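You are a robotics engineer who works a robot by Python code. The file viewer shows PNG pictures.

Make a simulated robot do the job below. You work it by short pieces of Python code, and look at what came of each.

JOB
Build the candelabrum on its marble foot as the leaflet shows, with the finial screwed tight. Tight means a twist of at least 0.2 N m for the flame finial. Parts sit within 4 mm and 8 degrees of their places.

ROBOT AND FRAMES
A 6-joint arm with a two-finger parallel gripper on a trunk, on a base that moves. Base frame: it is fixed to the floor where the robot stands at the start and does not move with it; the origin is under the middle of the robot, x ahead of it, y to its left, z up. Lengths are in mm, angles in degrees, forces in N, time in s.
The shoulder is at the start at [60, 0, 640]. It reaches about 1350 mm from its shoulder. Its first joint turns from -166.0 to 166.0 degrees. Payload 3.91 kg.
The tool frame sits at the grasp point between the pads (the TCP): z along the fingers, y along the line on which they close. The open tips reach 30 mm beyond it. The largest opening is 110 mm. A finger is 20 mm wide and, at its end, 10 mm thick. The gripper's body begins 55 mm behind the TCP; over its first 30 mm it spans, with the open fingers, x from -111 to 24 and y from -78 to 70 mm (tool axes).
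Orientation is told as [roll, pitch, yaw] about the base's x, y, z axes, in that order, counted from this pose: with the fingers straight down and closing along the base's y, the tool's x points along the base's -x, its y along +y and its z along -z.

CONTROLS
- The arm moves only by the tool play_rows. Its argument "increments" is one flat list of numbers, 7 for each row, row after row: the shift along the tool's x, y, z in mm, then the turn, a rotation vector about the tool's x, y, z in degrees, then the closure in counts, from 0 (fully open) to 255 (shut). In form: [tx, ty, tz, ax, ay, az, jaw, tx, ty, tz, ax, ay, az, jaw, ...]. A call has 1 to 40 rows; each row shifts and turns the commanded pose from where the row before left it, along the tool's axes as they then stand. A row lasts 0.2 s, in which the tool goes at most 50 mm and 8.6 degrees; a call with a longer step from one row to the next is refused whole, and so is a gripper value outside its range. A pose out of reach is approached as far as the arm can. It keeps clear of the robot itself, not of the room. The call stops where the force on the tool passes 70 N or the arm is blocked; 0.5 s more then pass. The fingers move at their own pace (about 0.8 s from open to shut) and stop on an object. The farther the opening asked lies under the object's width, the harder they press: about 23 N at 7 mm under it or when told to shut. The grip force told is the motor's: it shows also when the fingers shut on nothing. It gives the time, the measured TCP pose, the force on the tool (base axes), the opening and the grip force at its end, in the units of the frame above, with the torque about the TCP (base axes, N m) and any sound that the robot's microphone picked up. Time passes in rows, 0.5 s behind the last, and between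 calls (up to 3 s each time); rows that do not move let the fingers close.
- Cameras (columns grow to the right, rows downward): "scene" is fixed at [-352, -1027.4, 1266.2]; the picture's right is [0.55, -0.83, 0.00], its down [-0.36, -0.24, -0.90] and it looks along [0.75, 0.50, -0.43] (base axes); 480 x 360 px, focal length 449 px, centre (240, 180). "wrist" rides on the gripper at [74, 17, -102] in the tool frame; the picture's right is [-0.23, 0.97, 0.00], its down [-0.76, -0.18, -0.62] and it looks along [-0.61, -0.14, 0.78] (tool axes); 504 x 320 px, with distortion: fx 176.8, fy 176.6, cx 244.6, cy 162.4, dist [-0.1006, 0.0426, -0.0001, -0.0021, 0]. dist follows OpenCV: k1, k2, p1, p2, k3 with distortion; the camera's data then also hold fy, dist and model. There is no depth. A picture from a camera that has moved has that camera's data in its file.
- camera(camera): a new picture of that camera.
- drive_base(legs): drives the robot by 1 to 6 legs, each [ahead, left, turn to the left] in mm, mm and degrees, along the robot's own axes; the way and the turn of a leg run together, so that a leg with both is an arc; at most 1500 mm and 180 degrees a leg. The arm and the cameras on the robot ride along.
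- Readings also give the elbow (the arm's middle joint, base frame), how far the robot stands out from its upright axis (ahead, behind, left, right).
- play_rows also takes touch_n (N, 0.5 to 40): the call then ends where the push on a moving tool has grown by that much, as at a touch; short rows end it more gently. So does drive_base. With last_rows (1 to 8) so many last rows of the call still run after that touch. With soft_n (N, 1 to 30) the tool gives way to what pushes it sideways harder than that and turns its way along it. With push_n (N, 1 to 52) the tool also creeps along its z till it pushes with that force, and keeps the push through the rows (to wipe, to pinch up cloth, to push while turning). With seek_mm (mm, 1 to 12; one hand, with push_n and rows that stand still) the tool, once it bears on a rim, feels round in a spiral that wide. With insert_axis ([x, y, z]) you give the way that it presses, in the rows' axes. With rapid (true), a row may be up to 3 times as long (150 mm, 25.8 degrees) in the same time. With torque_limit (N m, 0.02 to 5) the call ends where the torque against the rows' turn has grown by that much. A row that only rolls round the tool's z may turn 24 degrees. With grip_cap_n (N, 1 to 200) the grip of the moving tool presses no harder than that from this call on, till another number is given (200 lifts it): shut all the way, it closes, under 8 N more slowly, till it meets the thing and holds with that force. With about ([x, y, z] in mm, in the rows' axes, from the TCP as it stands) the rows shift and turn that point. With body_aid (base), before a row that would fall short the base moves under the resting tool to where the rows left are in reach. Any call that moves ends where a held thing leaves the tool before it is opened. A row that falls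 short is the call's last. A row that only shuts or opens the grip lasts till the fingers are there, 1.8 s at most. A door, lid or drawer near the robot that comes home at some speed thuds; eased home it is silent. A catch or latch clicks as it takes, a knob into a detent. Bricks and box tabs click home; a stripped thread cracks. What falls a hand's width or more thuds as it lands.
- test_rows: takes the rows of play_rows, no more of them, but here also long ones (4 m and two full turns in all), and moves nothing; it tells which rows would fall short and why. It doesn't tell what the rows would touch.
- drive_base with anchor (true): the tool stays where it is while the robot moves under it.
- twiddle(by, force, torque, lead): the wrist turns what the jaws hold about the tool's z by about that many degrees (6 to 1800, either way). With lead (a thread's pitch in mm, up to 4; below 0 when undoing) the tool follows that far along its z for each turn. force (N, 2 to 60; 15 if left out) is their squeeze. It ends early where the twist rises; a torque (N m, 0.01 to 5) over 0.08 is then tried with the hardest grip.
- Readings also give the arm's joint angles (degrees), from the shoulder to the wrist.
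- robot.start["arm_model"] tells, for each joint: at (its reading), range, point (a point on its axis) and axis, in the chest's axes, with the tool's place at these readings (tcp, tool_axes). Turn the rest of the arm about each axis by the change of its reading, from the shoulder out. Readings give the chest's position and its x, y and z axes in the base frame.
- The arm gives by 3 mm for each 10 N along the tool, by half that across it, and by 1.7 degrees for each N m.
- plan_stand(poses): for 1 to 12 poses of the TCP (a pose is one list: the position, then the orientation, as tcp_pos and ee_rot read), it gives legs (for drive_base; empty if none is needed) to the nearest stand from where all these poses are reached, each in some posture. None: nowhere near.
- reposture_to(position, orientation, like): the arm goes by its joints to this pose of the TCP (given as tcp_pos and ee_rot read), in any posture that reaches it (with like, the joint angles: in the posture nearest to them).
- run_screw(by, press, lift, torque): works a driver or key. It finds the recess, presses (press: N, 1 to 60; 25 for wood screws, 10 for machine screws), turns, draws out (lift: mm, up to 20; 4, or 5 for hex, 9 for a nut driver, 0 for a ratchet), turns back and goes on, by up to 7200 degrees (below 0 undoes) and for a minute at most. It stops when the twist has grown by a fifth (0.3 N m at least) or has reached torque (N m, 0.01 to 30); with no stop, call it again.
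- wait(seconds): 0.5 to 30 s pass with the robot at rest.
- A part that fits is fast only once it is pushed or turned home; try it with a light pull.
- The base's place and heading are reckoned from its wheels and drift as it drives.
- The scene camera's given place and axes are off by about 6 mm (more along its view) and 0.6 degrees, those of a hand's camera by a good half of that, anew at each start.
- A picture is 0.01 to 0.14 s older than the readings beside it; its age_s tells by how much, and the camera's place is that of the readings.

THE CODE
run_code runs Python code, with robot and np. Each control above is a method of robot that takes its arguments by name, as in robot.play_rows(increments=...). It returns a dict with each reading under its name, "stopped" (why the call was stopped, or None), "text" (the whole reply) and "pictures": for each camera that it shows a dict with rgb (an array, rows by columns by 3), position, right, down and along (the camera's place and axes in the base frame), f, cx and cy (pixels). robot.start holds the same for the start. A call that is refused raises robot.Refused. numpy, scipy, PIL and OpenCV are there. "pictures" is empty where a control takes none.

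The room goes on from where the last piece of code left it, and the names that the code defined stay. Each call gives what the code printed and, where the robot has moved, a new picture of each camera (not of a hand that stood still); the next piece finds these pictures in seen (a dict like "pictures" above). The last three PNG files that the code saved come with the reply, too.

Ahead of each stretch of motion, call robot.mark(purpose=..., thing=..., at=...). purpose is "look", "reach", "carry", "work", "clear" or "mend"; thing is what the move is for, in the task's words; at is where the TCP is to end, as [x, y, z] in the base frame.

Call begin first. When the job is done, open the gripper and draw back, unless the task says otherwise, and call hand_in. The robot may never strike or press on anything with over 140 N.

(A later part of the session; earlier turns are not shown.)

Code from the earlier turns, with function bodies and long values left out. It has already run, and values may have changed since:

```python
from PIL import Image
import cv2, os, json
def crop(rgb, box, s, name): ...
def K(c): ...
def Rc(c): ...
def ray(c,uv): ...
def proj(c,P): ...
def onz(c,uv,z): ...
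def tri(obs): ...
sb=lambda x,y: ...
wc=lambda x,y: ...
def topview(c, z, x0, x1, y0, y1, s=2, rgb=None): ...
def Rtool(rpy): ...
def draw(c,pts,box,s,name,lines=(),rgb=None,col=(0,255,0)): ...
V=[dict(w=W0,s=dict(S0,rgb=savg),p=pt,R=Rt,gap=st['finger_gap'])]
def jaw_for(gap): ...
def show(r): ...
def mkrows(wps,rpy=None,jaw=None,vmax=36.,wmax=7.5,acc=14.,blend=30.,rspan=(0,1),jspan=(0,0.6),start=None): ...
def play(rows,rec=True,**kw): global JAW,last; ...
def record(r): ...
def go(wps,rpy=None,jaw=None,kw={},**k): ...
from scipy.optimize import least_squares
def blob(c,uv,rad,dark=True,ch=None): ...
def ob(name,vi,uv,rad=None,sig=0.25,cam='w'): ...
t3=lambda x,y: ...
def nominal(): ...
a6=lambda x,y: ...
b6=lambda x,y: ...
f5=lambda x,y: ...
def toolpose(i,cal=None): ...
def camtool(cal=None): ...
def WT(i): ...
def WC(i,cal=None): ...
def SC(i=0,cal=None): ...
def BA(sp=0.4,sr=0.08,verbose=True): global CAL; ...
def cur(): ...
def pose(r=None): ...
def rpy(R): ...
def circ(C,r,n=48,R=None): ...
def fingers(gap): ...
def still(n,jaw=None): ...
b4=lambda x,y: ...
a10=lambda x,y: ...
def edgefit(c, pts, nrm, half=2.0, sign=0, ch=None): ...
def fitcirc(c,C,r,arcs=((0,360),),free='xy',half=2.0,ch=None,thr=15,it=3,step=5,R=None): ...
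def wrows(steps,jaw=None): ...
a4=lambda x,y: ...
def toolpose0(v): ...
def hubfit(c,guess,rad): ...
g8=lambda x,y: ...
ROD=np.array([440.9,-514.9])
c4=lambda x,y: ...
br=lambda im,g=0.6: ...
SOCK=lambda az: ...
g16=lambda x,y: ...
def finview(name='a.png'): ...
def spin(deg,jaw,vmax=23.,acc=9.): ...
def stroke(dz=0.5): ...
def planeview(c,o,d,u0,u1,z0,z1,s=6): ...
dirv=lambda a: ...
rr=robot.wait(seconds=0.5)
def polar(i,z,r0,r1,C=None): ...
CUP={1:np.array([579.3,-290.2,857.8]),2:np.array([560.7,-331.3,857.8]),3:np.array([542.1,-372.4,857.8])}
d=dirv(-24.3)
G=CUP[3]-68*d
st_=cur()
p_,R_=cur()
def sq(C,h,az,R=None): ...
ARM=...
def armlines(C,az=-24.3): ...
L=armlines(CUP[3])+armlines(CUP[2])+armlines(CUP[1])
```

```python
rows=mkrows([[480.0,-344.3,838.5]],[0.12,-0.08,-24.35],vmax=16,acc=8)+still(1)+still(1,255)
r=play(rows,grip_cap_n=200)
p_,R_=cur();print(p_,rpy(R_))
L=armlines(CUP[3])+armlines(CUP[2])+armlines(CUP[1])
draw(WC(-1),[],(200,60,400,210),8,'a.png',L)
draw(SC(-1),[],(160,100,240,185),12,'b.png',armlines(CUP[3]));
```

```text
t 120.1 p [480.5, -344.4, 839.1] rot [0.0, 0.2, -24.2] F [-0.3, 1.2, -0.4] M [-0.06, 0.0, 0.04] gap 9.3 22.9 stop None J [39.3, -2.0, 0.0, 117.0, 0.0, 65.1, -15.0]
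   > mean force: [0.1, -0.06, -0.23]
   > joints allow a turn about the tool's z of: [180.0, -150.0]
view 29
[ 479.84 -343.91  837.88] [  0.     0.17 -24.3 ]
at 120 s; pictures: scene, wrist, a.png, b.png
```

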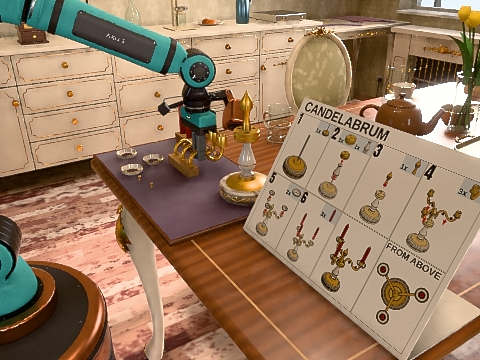

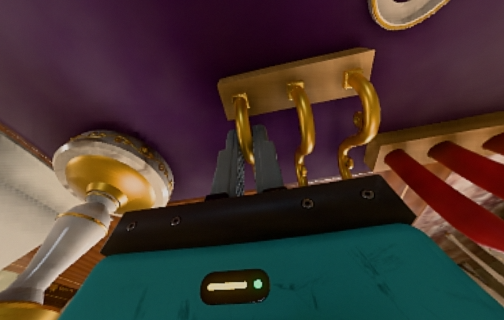

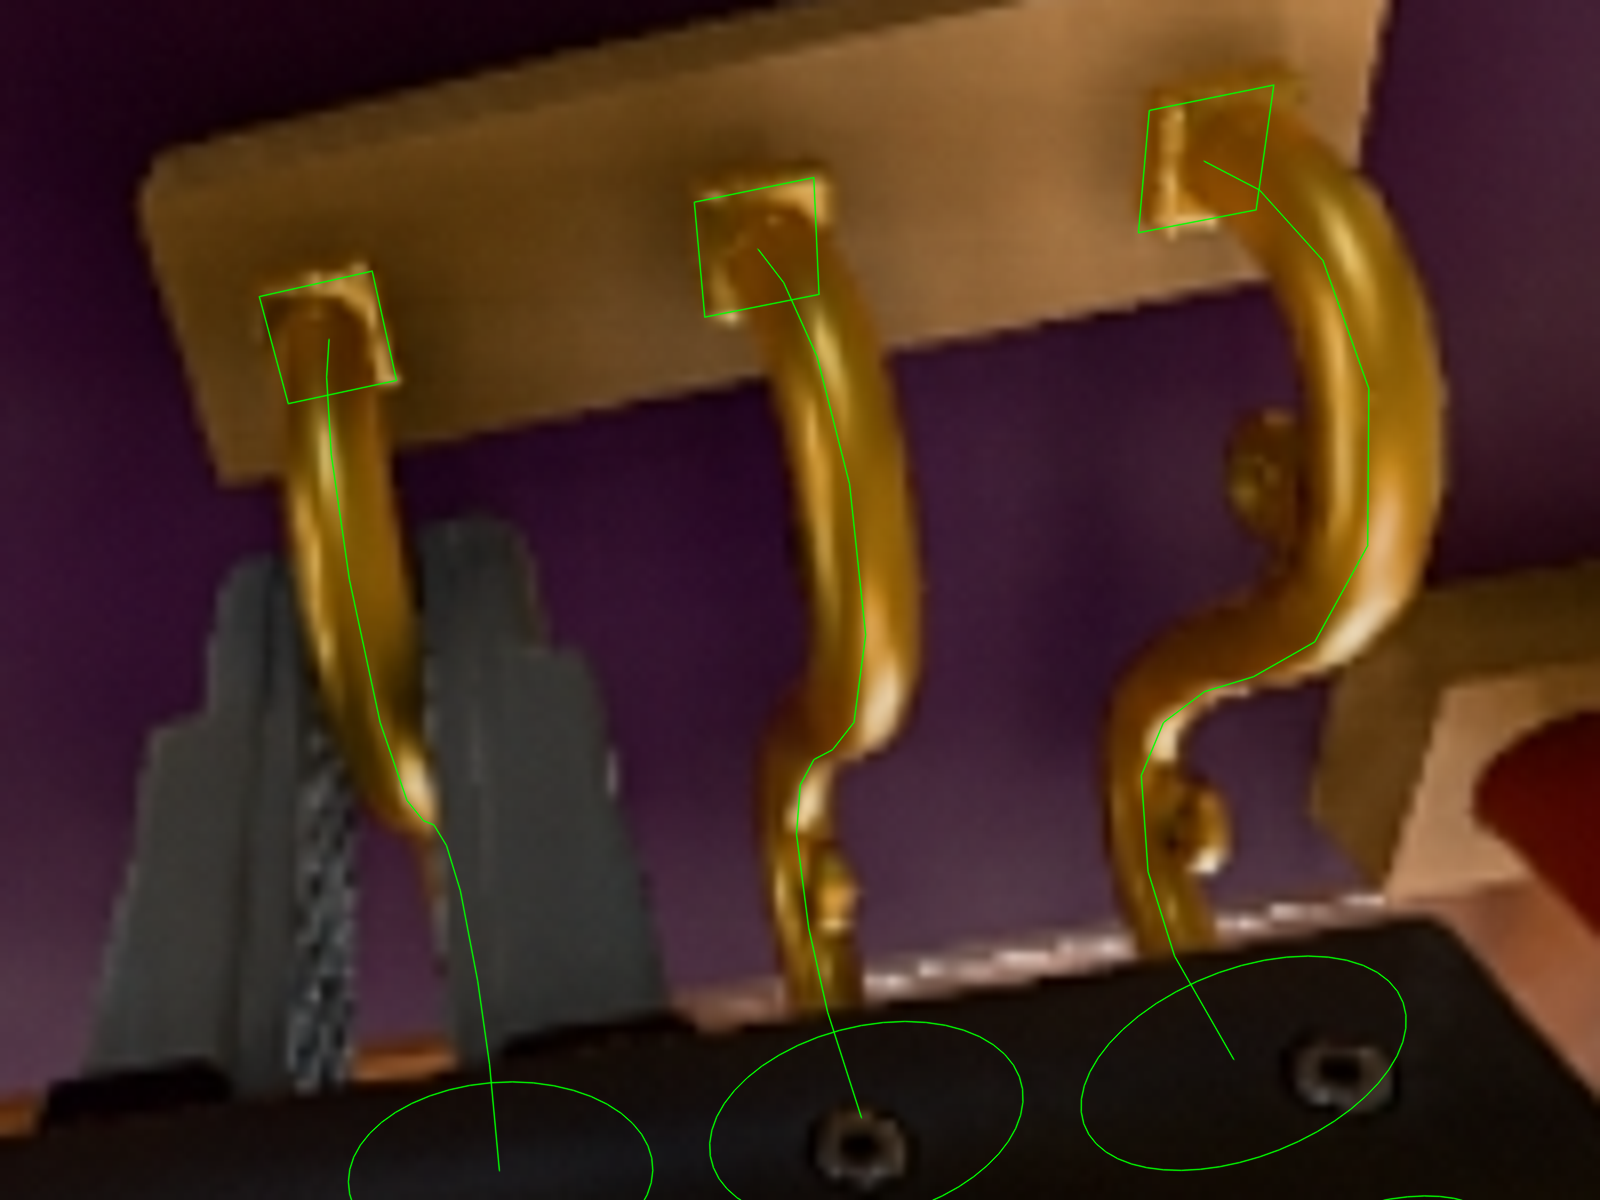

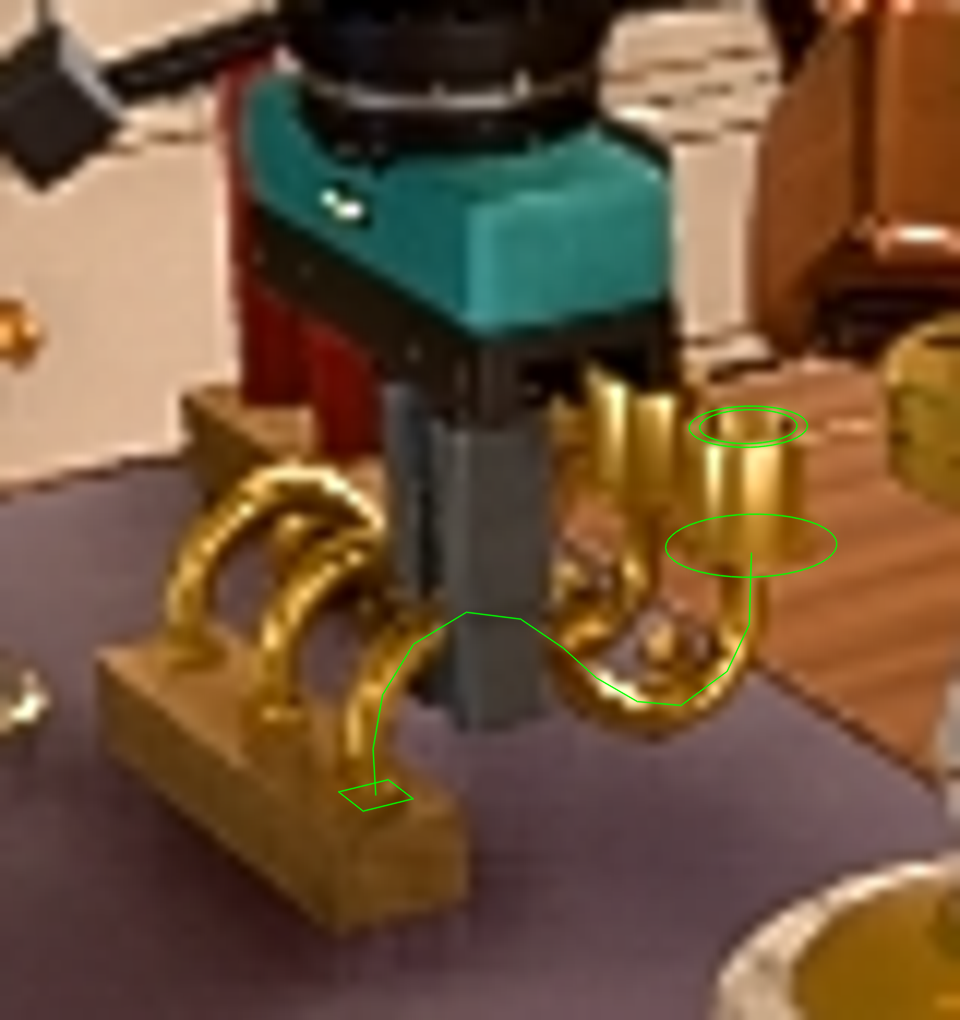

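```python
def fitsq(c,C,az,h=4.2,half=1.5,ch=(1,1,0),free_az=False):
    x=np.r_[C[:2],az,h]; z=C[2]; t=np.linspace(-.7,.7,7)
    loc=np.vstack([np.c_[np.ones(7),t],np.c_[-np.ones(7),t],np.c_[t,np.ones(7)],np.c_[t,-np.ones(7)]])
    nl=np.repeat([[1,0],[-1,0],[0,1],[0,-1]],7,0)
    def P(x,loc): return np.r_[x[:2],z]+x[3]*(loc[:,:1]*dirv(x[2])+loc[:,1:]*dirv(x[2]+90))
    idx=[0,1,3]+([2] if free_az else [])
    for _ in range(4):
        q=proj(c,P(x,loc)); tg=proj(c,P(x,loc+.02*nl[:,::-1]))-q; n=np.c_[tg[:,1],-tg[:,0]]; n/=np.linalg.norm(n,axis=1)[:,None]
        n*=np.sign(((proj(c,P(x,loc+.1*nl))-q)*n).sum(1))[:,None]
        e,s=edgefit(c,q,n,half,ch=ch); ok=s>5
        def res(y):
            w=x.copy();w[idx]=y; return (((proj(c,P(w,loc))-e)*n).sum(1))[ok]
        so=least_squares(res,x[idx],loss='soft_l1',f_scale=.3);x[idx]=so.x
    return x,round(float(np.std(so.fun)),2),int(ok.sum())
for i,azs in ((17,(218.5,-21.5)),(18,(218.5,-21.5)),(23,(-23,97)),(24,(-23,97)),(25,(-23,97)),(26,(-23,97)),(27,(-23,97))):
    o=[fitsq(WC(i),SOCK(a_),a_,half=2) for a_ in azs]
    dd=o[1][0][:2]-o[0][0][:2]; az=np.degrees(np.arctan2(dd[1],dd[0]))-150
    cen=(o[1][0][:2]+o[0][0][:2])/2-9.55*dirv(az+60)[:2]
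    print(i,o,'az',round(az,1),'r',round(np.linalg.norm(dd)/3**.5,2),cen)
robot.mark(purpose='carry',thing='first arm into the hub',at=[483,-533,978])
p29,R29=cur()
r=play(wrows([[0,0,x] for x in (2,4,6,8,10,12,10,5)]))
p_,R_=cur();print(p_,rpy(R_))
AL=[(q-p29)@R29 for q in armlines(CUP[3])]
a=draw(WT(-1),[],(215,60,285,170),9,None,[AL[0],AL[4]],rgb=br(V[-1]['w']['rgb'],.7))
b=draw(SC(-1),[],(160,100,240,182.5),12,None)
Image.fromarray(np.hstack([a[:980],b[:980]])).save('a.png')
```

```text
17 [(array([ 426.05, -525.64,  218.5 ,    4.07]), 0.28, 28), (array([ 458.71, -521.05,  -21.5 ,    4.2 ]), 0.2, 28)] az -142.0 r 19.04 [ 441.06 -513.89]
18 [(array([ 425.2 , -526.32,  218.5 ,    4.18]), 0.16, 28), (array([ 457.82, -521.71,  -21.5 ,    4.07]), 0.19, 28)] az -142.0 r 19.02 [ 440.18 -514.56]
23 [(array([ 458.68, -522.38,  -23.  ,    4.07]), 0.54, 28), (array([ 437.92, -496.26,   97.  ,    4.21]), 0.26, 28)] az -21.5 r 19.26 [ 440.83 -515.27]
24 [(array([ 458.48, -522.58,  -23.  ,    4.17]), 0.15, 26), (array([ 438.29, -496.62,   97.  ,    4.09]), 0.34, 28)] az -22.1 r 18.99 [ 440.85 -515.46]
25 [(array([ 457.95, -522.59,  -23.  ,    4.19]), 0.23, 28), (array([ 437.6 , -496.63,   97.  ,    3.93]), 0.54, 27)] az -21.9 r 19.04 [ 440.26 -515.5 ]
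26 [(array([ 457.96, -523.11,  -23.  ,    4.18]), 0.26, 28), (array([ 437.53, -497.1 ,   97.  ,    3.88]), 0.51, 28)] az -21.9 r 19.1 [ 440.23 -516.  ]
27 [(array([ 458.25, -522.72,  -23.  ,    4.04]), 0.24, 28), (array([ 438.64, -496.21,   97.  ,    4.1 ]), 0.21, 28)] az -23.5 r 19.04 [ 440.77 -515.14]
t 122.2 p [480.3, -343.7, 895.9] rot [0.0, 0.2, -24.2] F [-0.3, -0.1, -1.5] M [0.0, 0.0, 0.01] gap 9.3 23.5 stop None J [39.3, -3.7, 0.0, 112.4, -0.1, 71.3, -15.0]
   > joints allow a turn about the tool's z of: [180.0, -150.0]
view 30
[ 479.95 -343.76  895.33] [ -0.     0.16 -24.29]
at 122 s; pictures: scene, wrist, a.png
```

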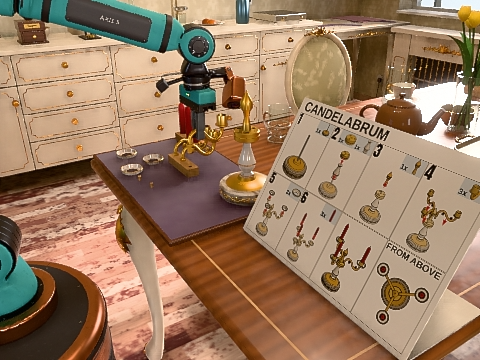

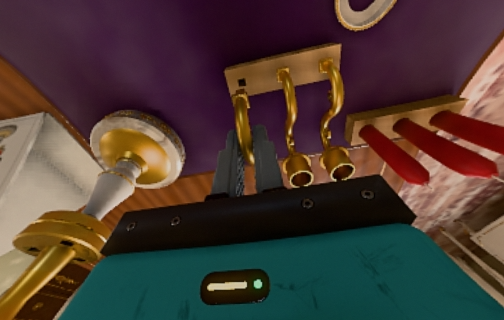

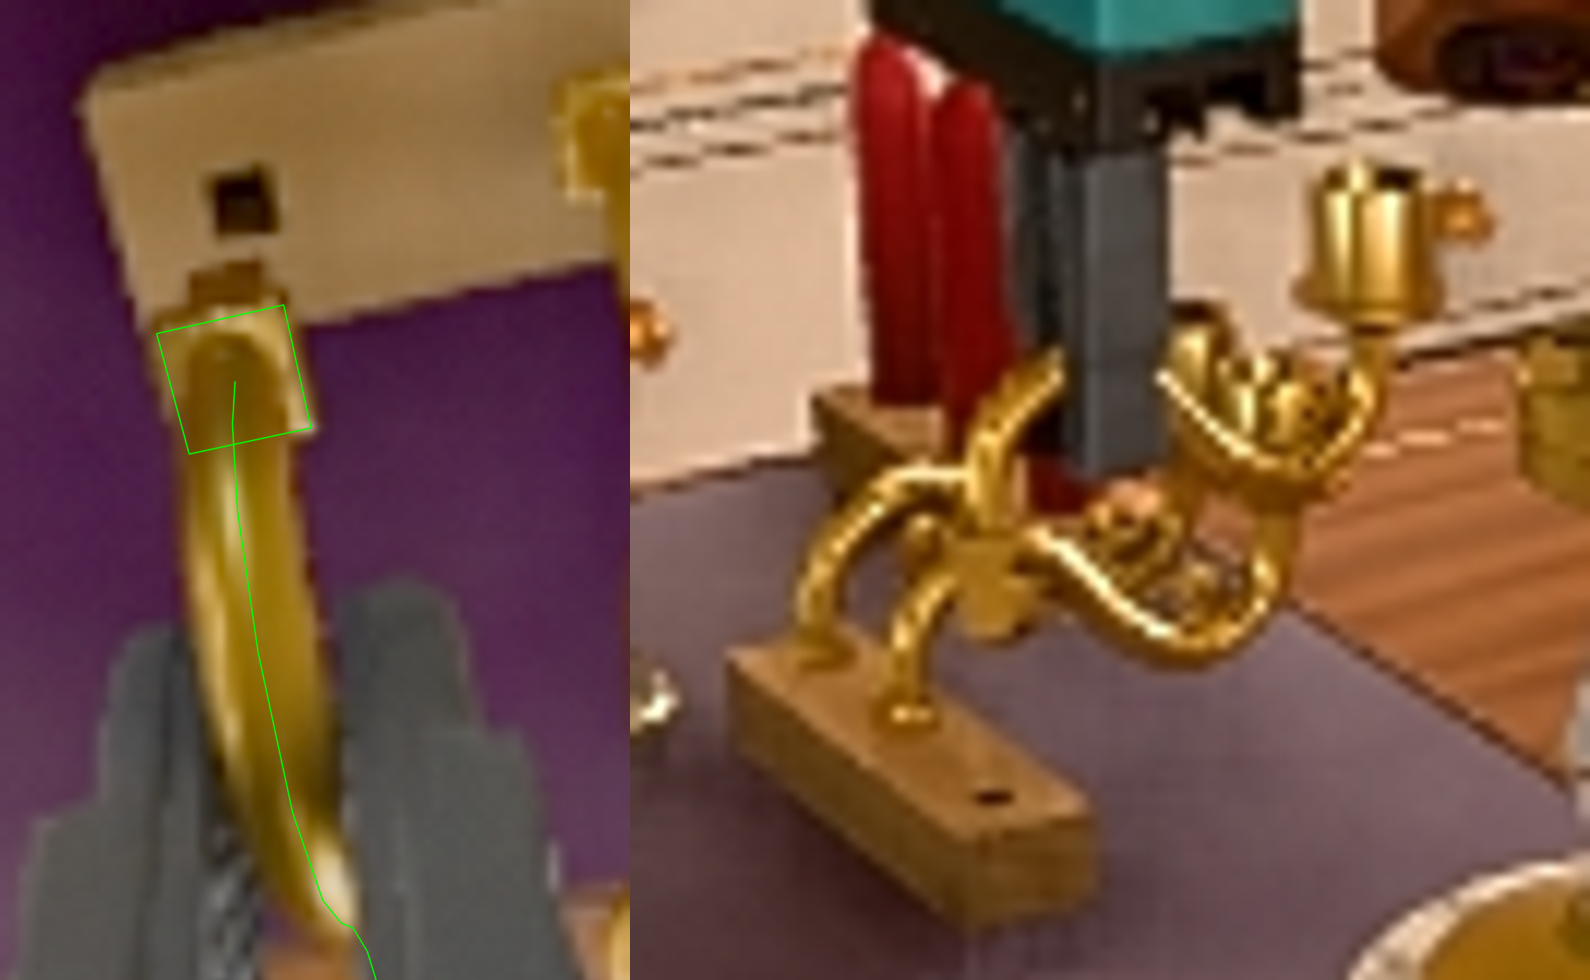

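```python
g9=lambda x,y:(215+x/9,60+y/9)
S_=onz(WC(30),g9(243,202),790.5); x,s,k=fitsq(WC(30),S_,-24.3,half=2);print(x,s,k)
S_=np.r_[x[:2],790.5]
print('socket top in tool (as at grasp)',R_.T@(S_+[0,0,57]-p_), R29.T@(S_-p29))
print('collar',fitsq(WT(30),[27,0,45],0,h=6,ch=(-1,-1,0)))
for z in (60,63,66,69): print(z,onz(WT(30),[g9(186,278),g9(264,260)],z))
def box(C,h,z0,z1):
    a=sq([C[0],C[1],z0],h,0);b=sq([C[0],C[1],z1],h,0); return [a,b]+[np.array([a[i],b[i]]) for i in range(4)]
L=box([27.2,0],3.8,47.5,64)+box([27.2,0],6,45,47.5)
a=draw(WT(-1),[],(225,75,260,115),24,None,L,rgb=br(V[-1]['w']['rgb'],.7));b=draw(WT(-1),[],(225,75,260,115),24,None,rgb=br(V[-1]['w']['rgb'],.7))
Image.fromarray(np.hstack([a,b])).save('a.png')
```

```text
[ 454.13 -332.21  -24.3     3.94] 0.2 28
socket top in tool (as at grasp) [28.15 -0.09 47.91] [28.11  0.08 47.46]
collar (array([27,  0,  0,  6]), 0.56, 18)
60 [[32.87 -4.05 60.  ]
 [32.88  3.88 60.  ]]
63 [[32.06 -4.41 63.  ]
 [32.07  3.67 63.  ]]
66 [[31.25 -4.76 66.  ]
 [31.26  3.47 66.  ]]
69 [[30.44 -5.11 69.  ]
 [30.45  3.26 69.  ]]
at 122 s; pictures: a.png
```

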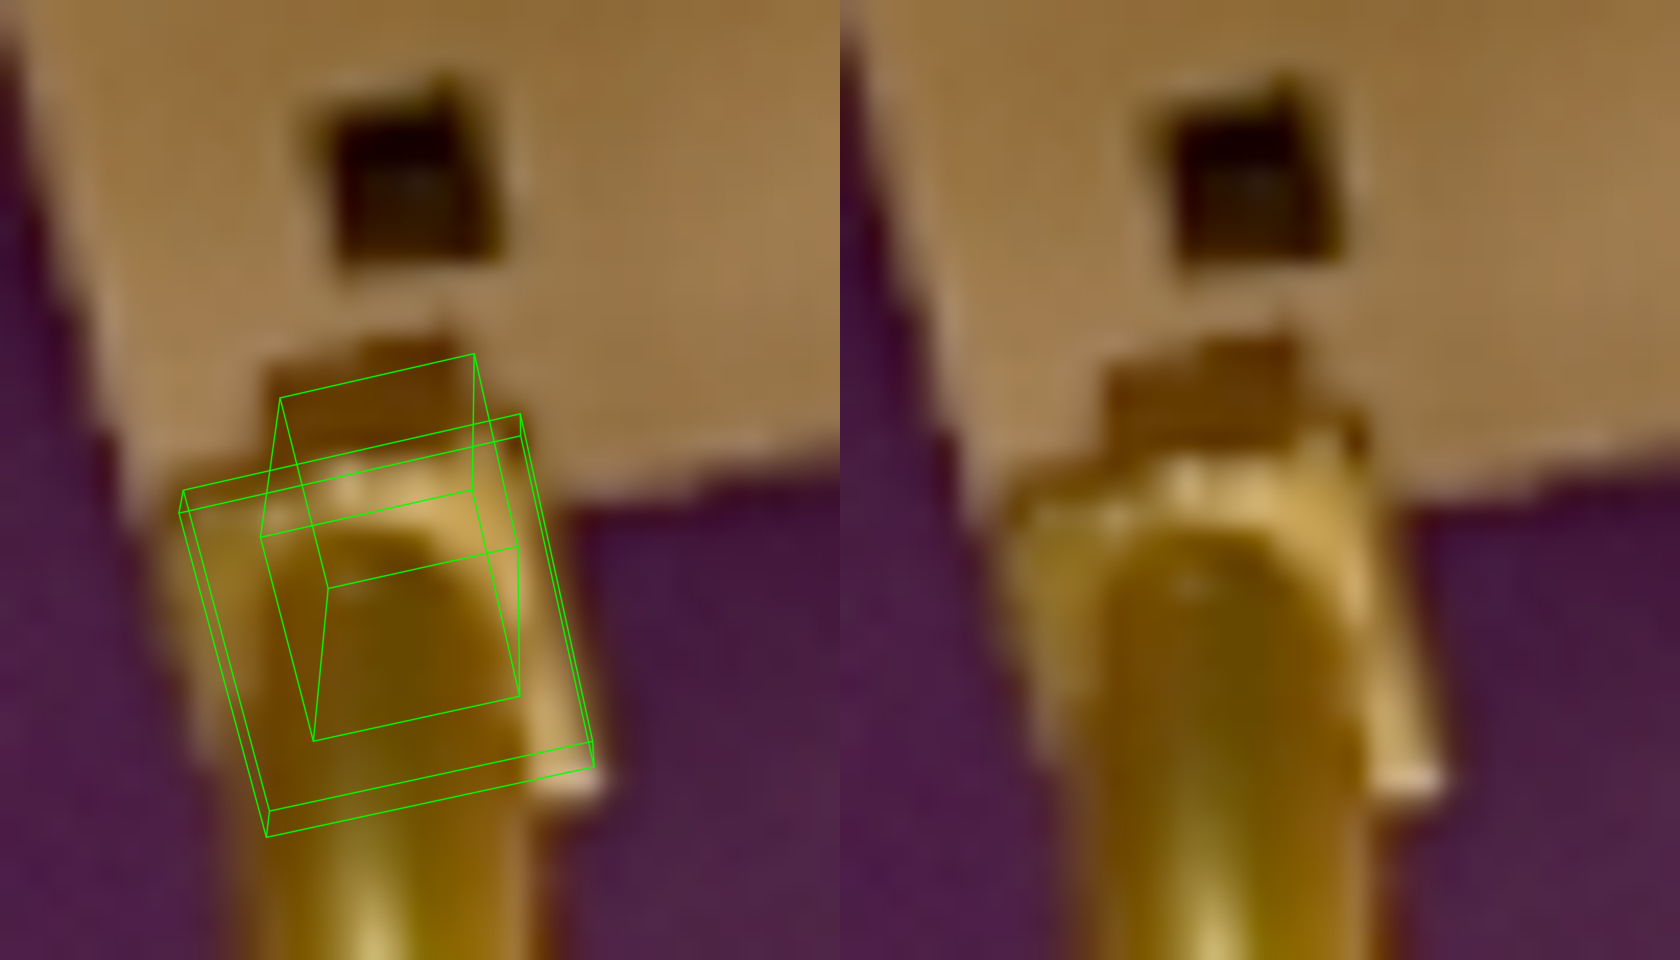

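```python
ROD=np.array([440.7,-515.0]); HAZ=-22.1
peg=np.array([28.0,-0.4,63.5])
Rg=Rtool([0,-0.8,HAZ]); tgt=SOCK(HAZ)+[0,0,5]-Rg@peg; print(tgt)
o=dirv(HAZ)
r=go([[483,-360,985],tgt+22*o+[0,12,14],tgt+[0,0,6],tgt],Rg,blend=[50,25,5],vmax=30,acc=8)
p_,R_=cur();print(p_,rpy(R_),p_+R_@peg,SOCK(HAZ))
def armview(name='a.png'):
    p_,R_=cur()
    L=[circ(np.r_[ROD,931.5],29)]+[sq(SOCK(HAZ+k),4.15,HAZ+k) for k in (0,120,240)]+[sq(peg,3.9,0)@R_.T+p_]
    a=draw(WC(-1),[],(195,50,285,140),10,None,L,rgb=br(V[-1]['w']['rgb'],.8)); b=draw(SC(-1),[],(228,105,273,150),20,None,L[1:])
    Image.fromarray(np.hstack([a,b])).save(name)
    a=draw(WC(-1),[],(195,50,285,140),10,None,rgb=br(V[-1]['w']['rgb'],.8)); b=draw(SC(-1),[],(228,105,273,150),20,None)
    Image.fromarray(np.hstack([a,b])).save('b.png')
armview()
```

```text
[ 483.67 -532.01 1000.38]
13 rows
t 125.2 p [482.6, -531.8, 1001.1] rot [0.0, -0.9, -22.5] F [-0.8, 0.0, -1.5] M [0.01, 0.05, -0.02] gap 9.3 22.3 stop None J [51.7, 7.6, 0.0, 88.5, 0.5, 82.9, -29.4]
   > joints allow a turn about the tool's z of: [200.0, -140.0]
view 31
[ 482.92 -531.76 1001.04] [ -0.01  -0.86 -22.51] [ 457.78 -521.78  937.13] [ 458.4  -522.19  931.5 ]
at 125 s; pictures: scene, wrist, a.png, b.png
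```

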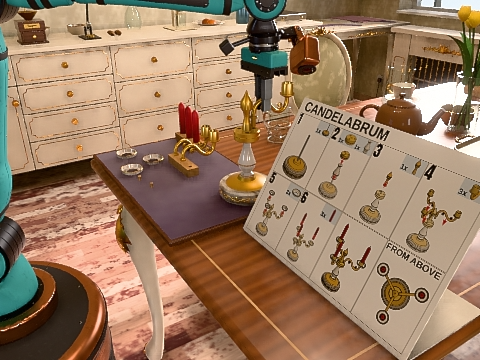

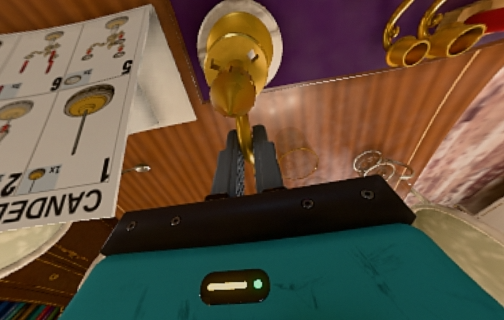

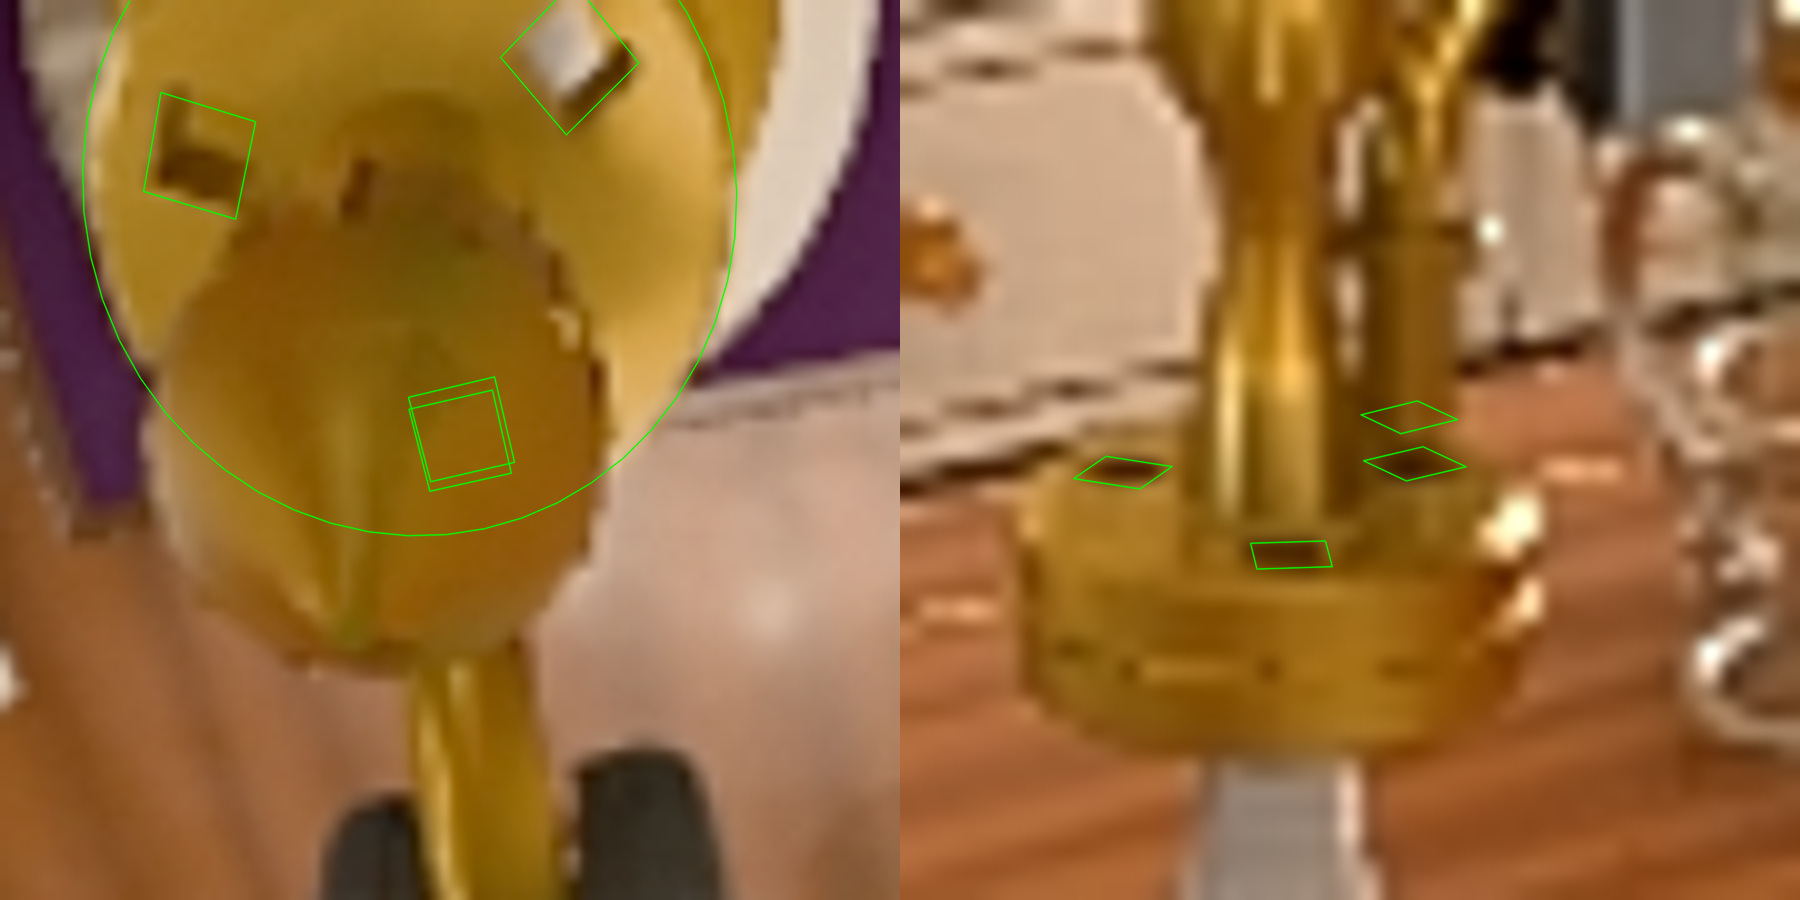

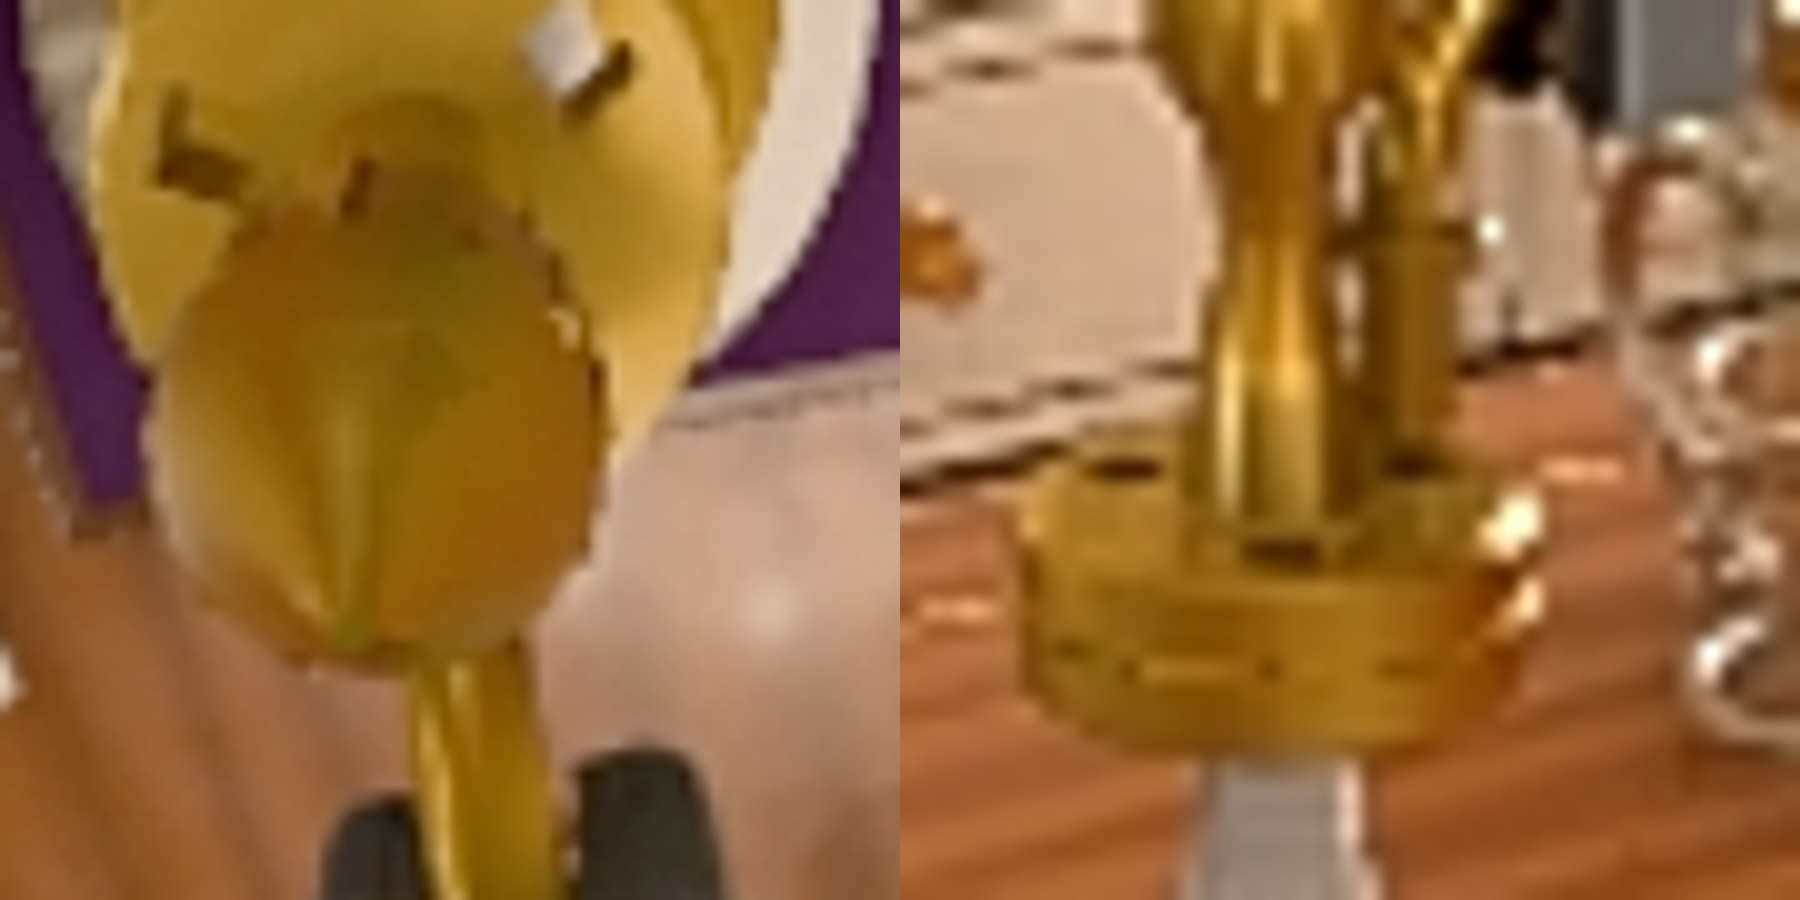

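```python
r=play(wrows([[0,.35,-1.5]]+[[0,0,-1.2]]*6+[[0,0,-1.6]]*10),touch_n=4)
p_,R_=cur();print(p_,rpy(R_),p_+R_@peg,SOCK(HAZ))
armview()
```

```text
t 127.0 p [484.0, -531.7, 997.2] rot [0.0, -0.9, -22.5] F [-0.2, 0.5, -1.5] M [0.04, 0.06, 0.01] gap 9.3 22.7 stop stopped in row 7: the force on the tool changed by as much as was asked; the commanded pose now lies on the row's line, as far along as the tool got J [51.6, 7.7, 0.0, 88.9, 0.5, 82.5, -29.3]
   > joints allow a turn about the tool's z of: [200.0, -140.0]
   > stopped in row 7: the force on the tool changed by as much as was asked; the commanded pose now lies on the row's line, as far along as the tool got
view 32
[ 483.86 -531.94  996.91] [  0.01  -0.89 -22.48] [ 458.75 -521.97  932.98] [ 458.4  -522.19  931.5 ]
at 127 s; pictures: scene, wrist, a.png, b.png
```

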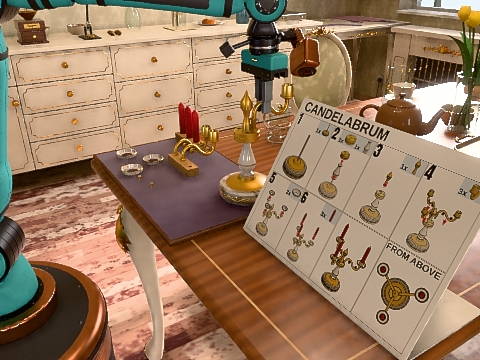

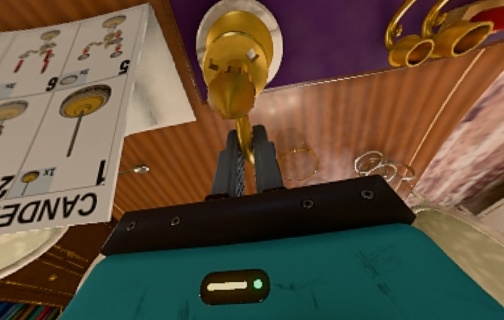

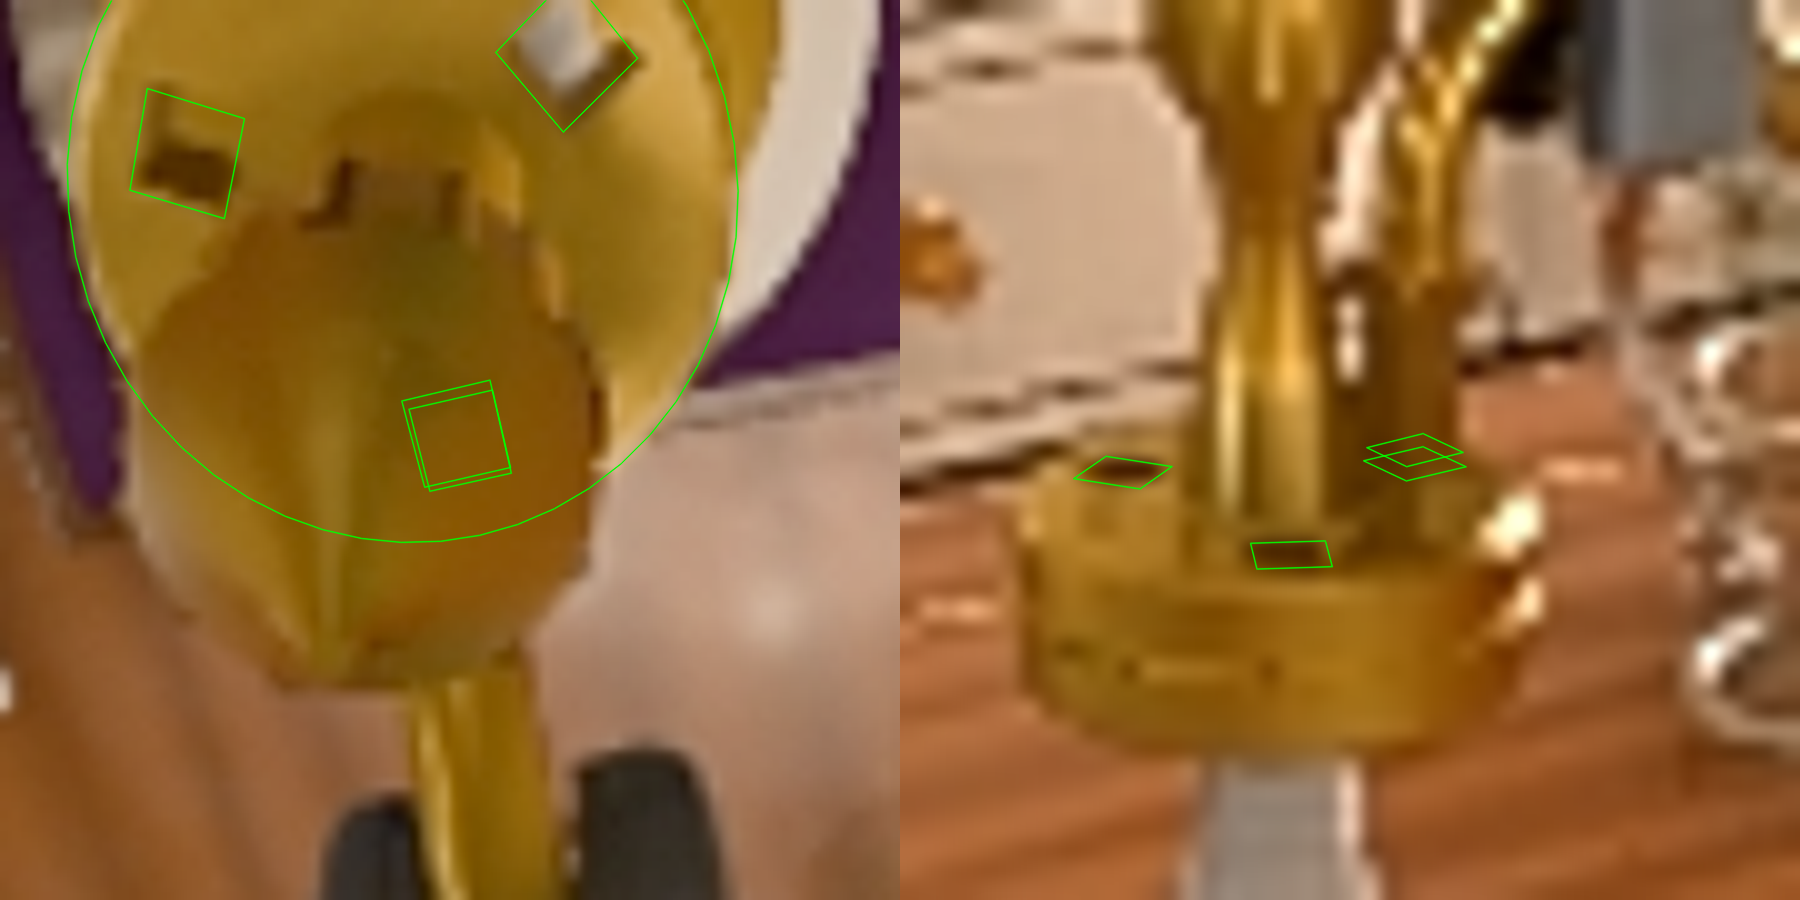

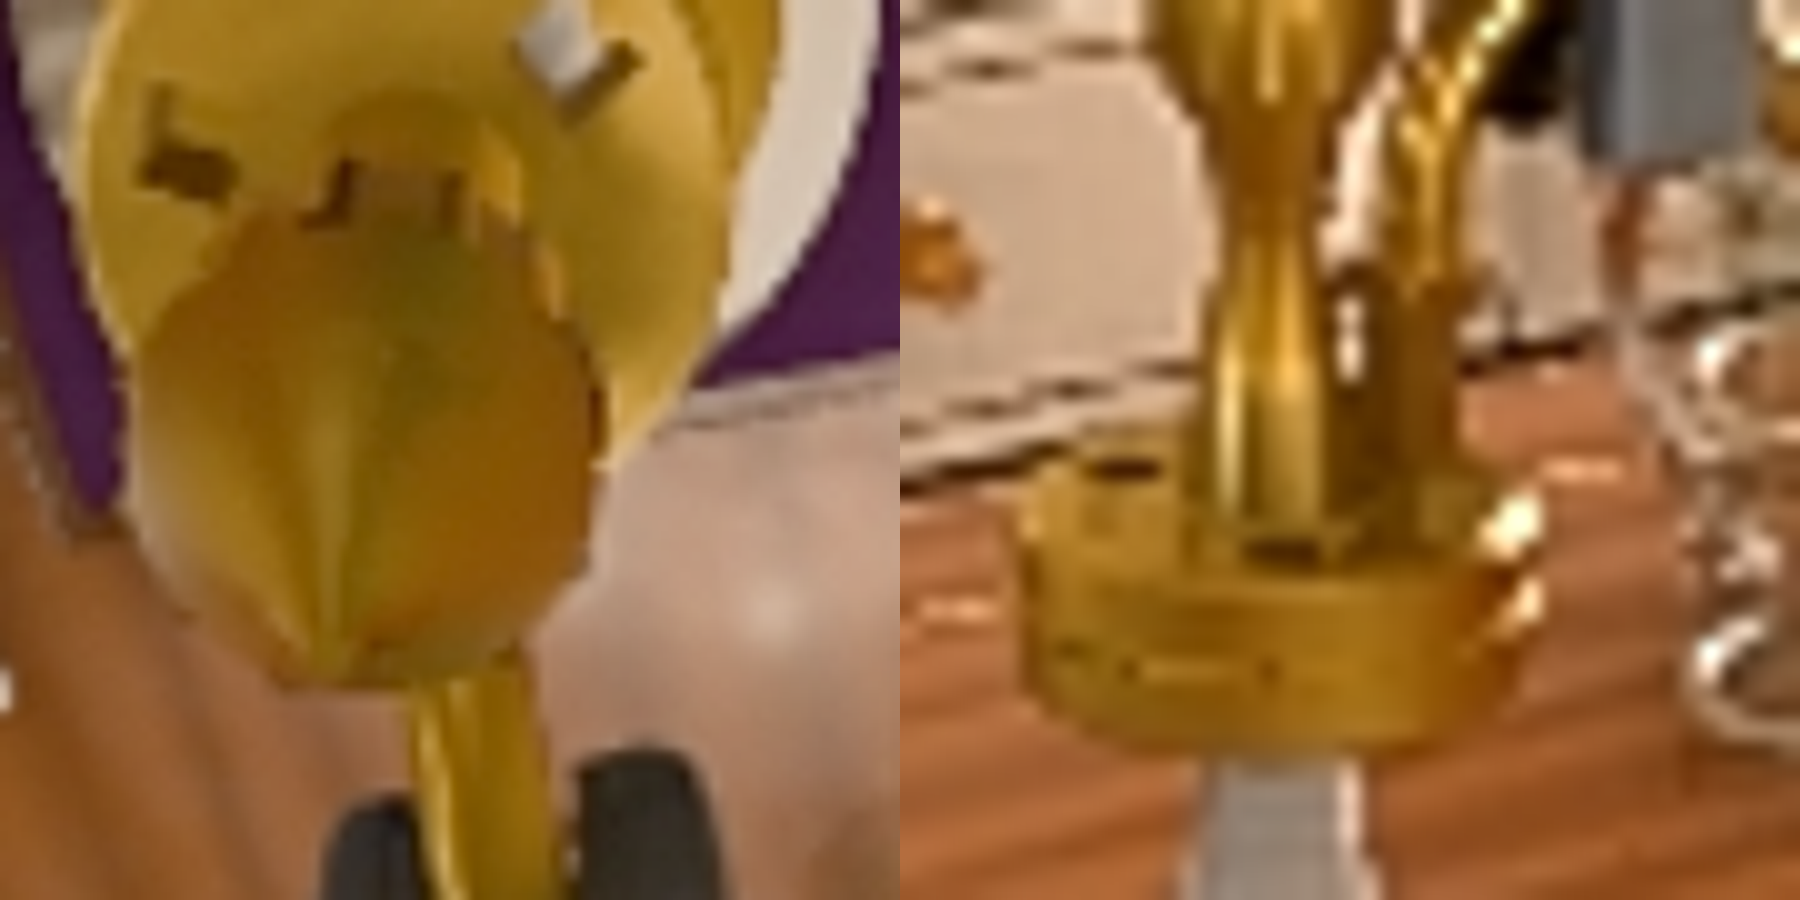

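```python
o=dirv(HAZ)
r=play(wrows([-.45*o+[0,0,.15],-.45*o]+[[0,0,-.7]]*4+[[0,0,-1.6]]*10),touch_n=4)
p_,R_=cur();print(p_,rpy(R_),p_+R_@peg,SOCK(HAZ))
armview()
```

```text
t 128.5 p [482.9, -531.2, 996.7] rot [0.1, -1.1, -22.4] F [2.2, -1.1, -1.1] M [-0.06, -0.07, 0.0] gap 9.3 22.5 stop stopped in row 5: the force on the tool changed by as much as was asked; the commanded pose now lies on the row's line, as far along as the tool got J [51.7, 7.5, 0.0, 89.0, 0.5, 82.3, -29.4]
   > joints allow a turn about the tool's z of: [200.0, -140.0]
   > stopped in row 5: the force on the tool changed by as much as was asked; the commanded pose now lies on the row's line, as far along as the tool got
view 33
[ 482.8  -531.12  996.54] [  0.04  -1.1  -22.45] [ 457.92 -521.22  932.52] [ 458.4  -522.19  931.5 ]
at 129 s; pictures: scene, wrist, a.png, b.png
```

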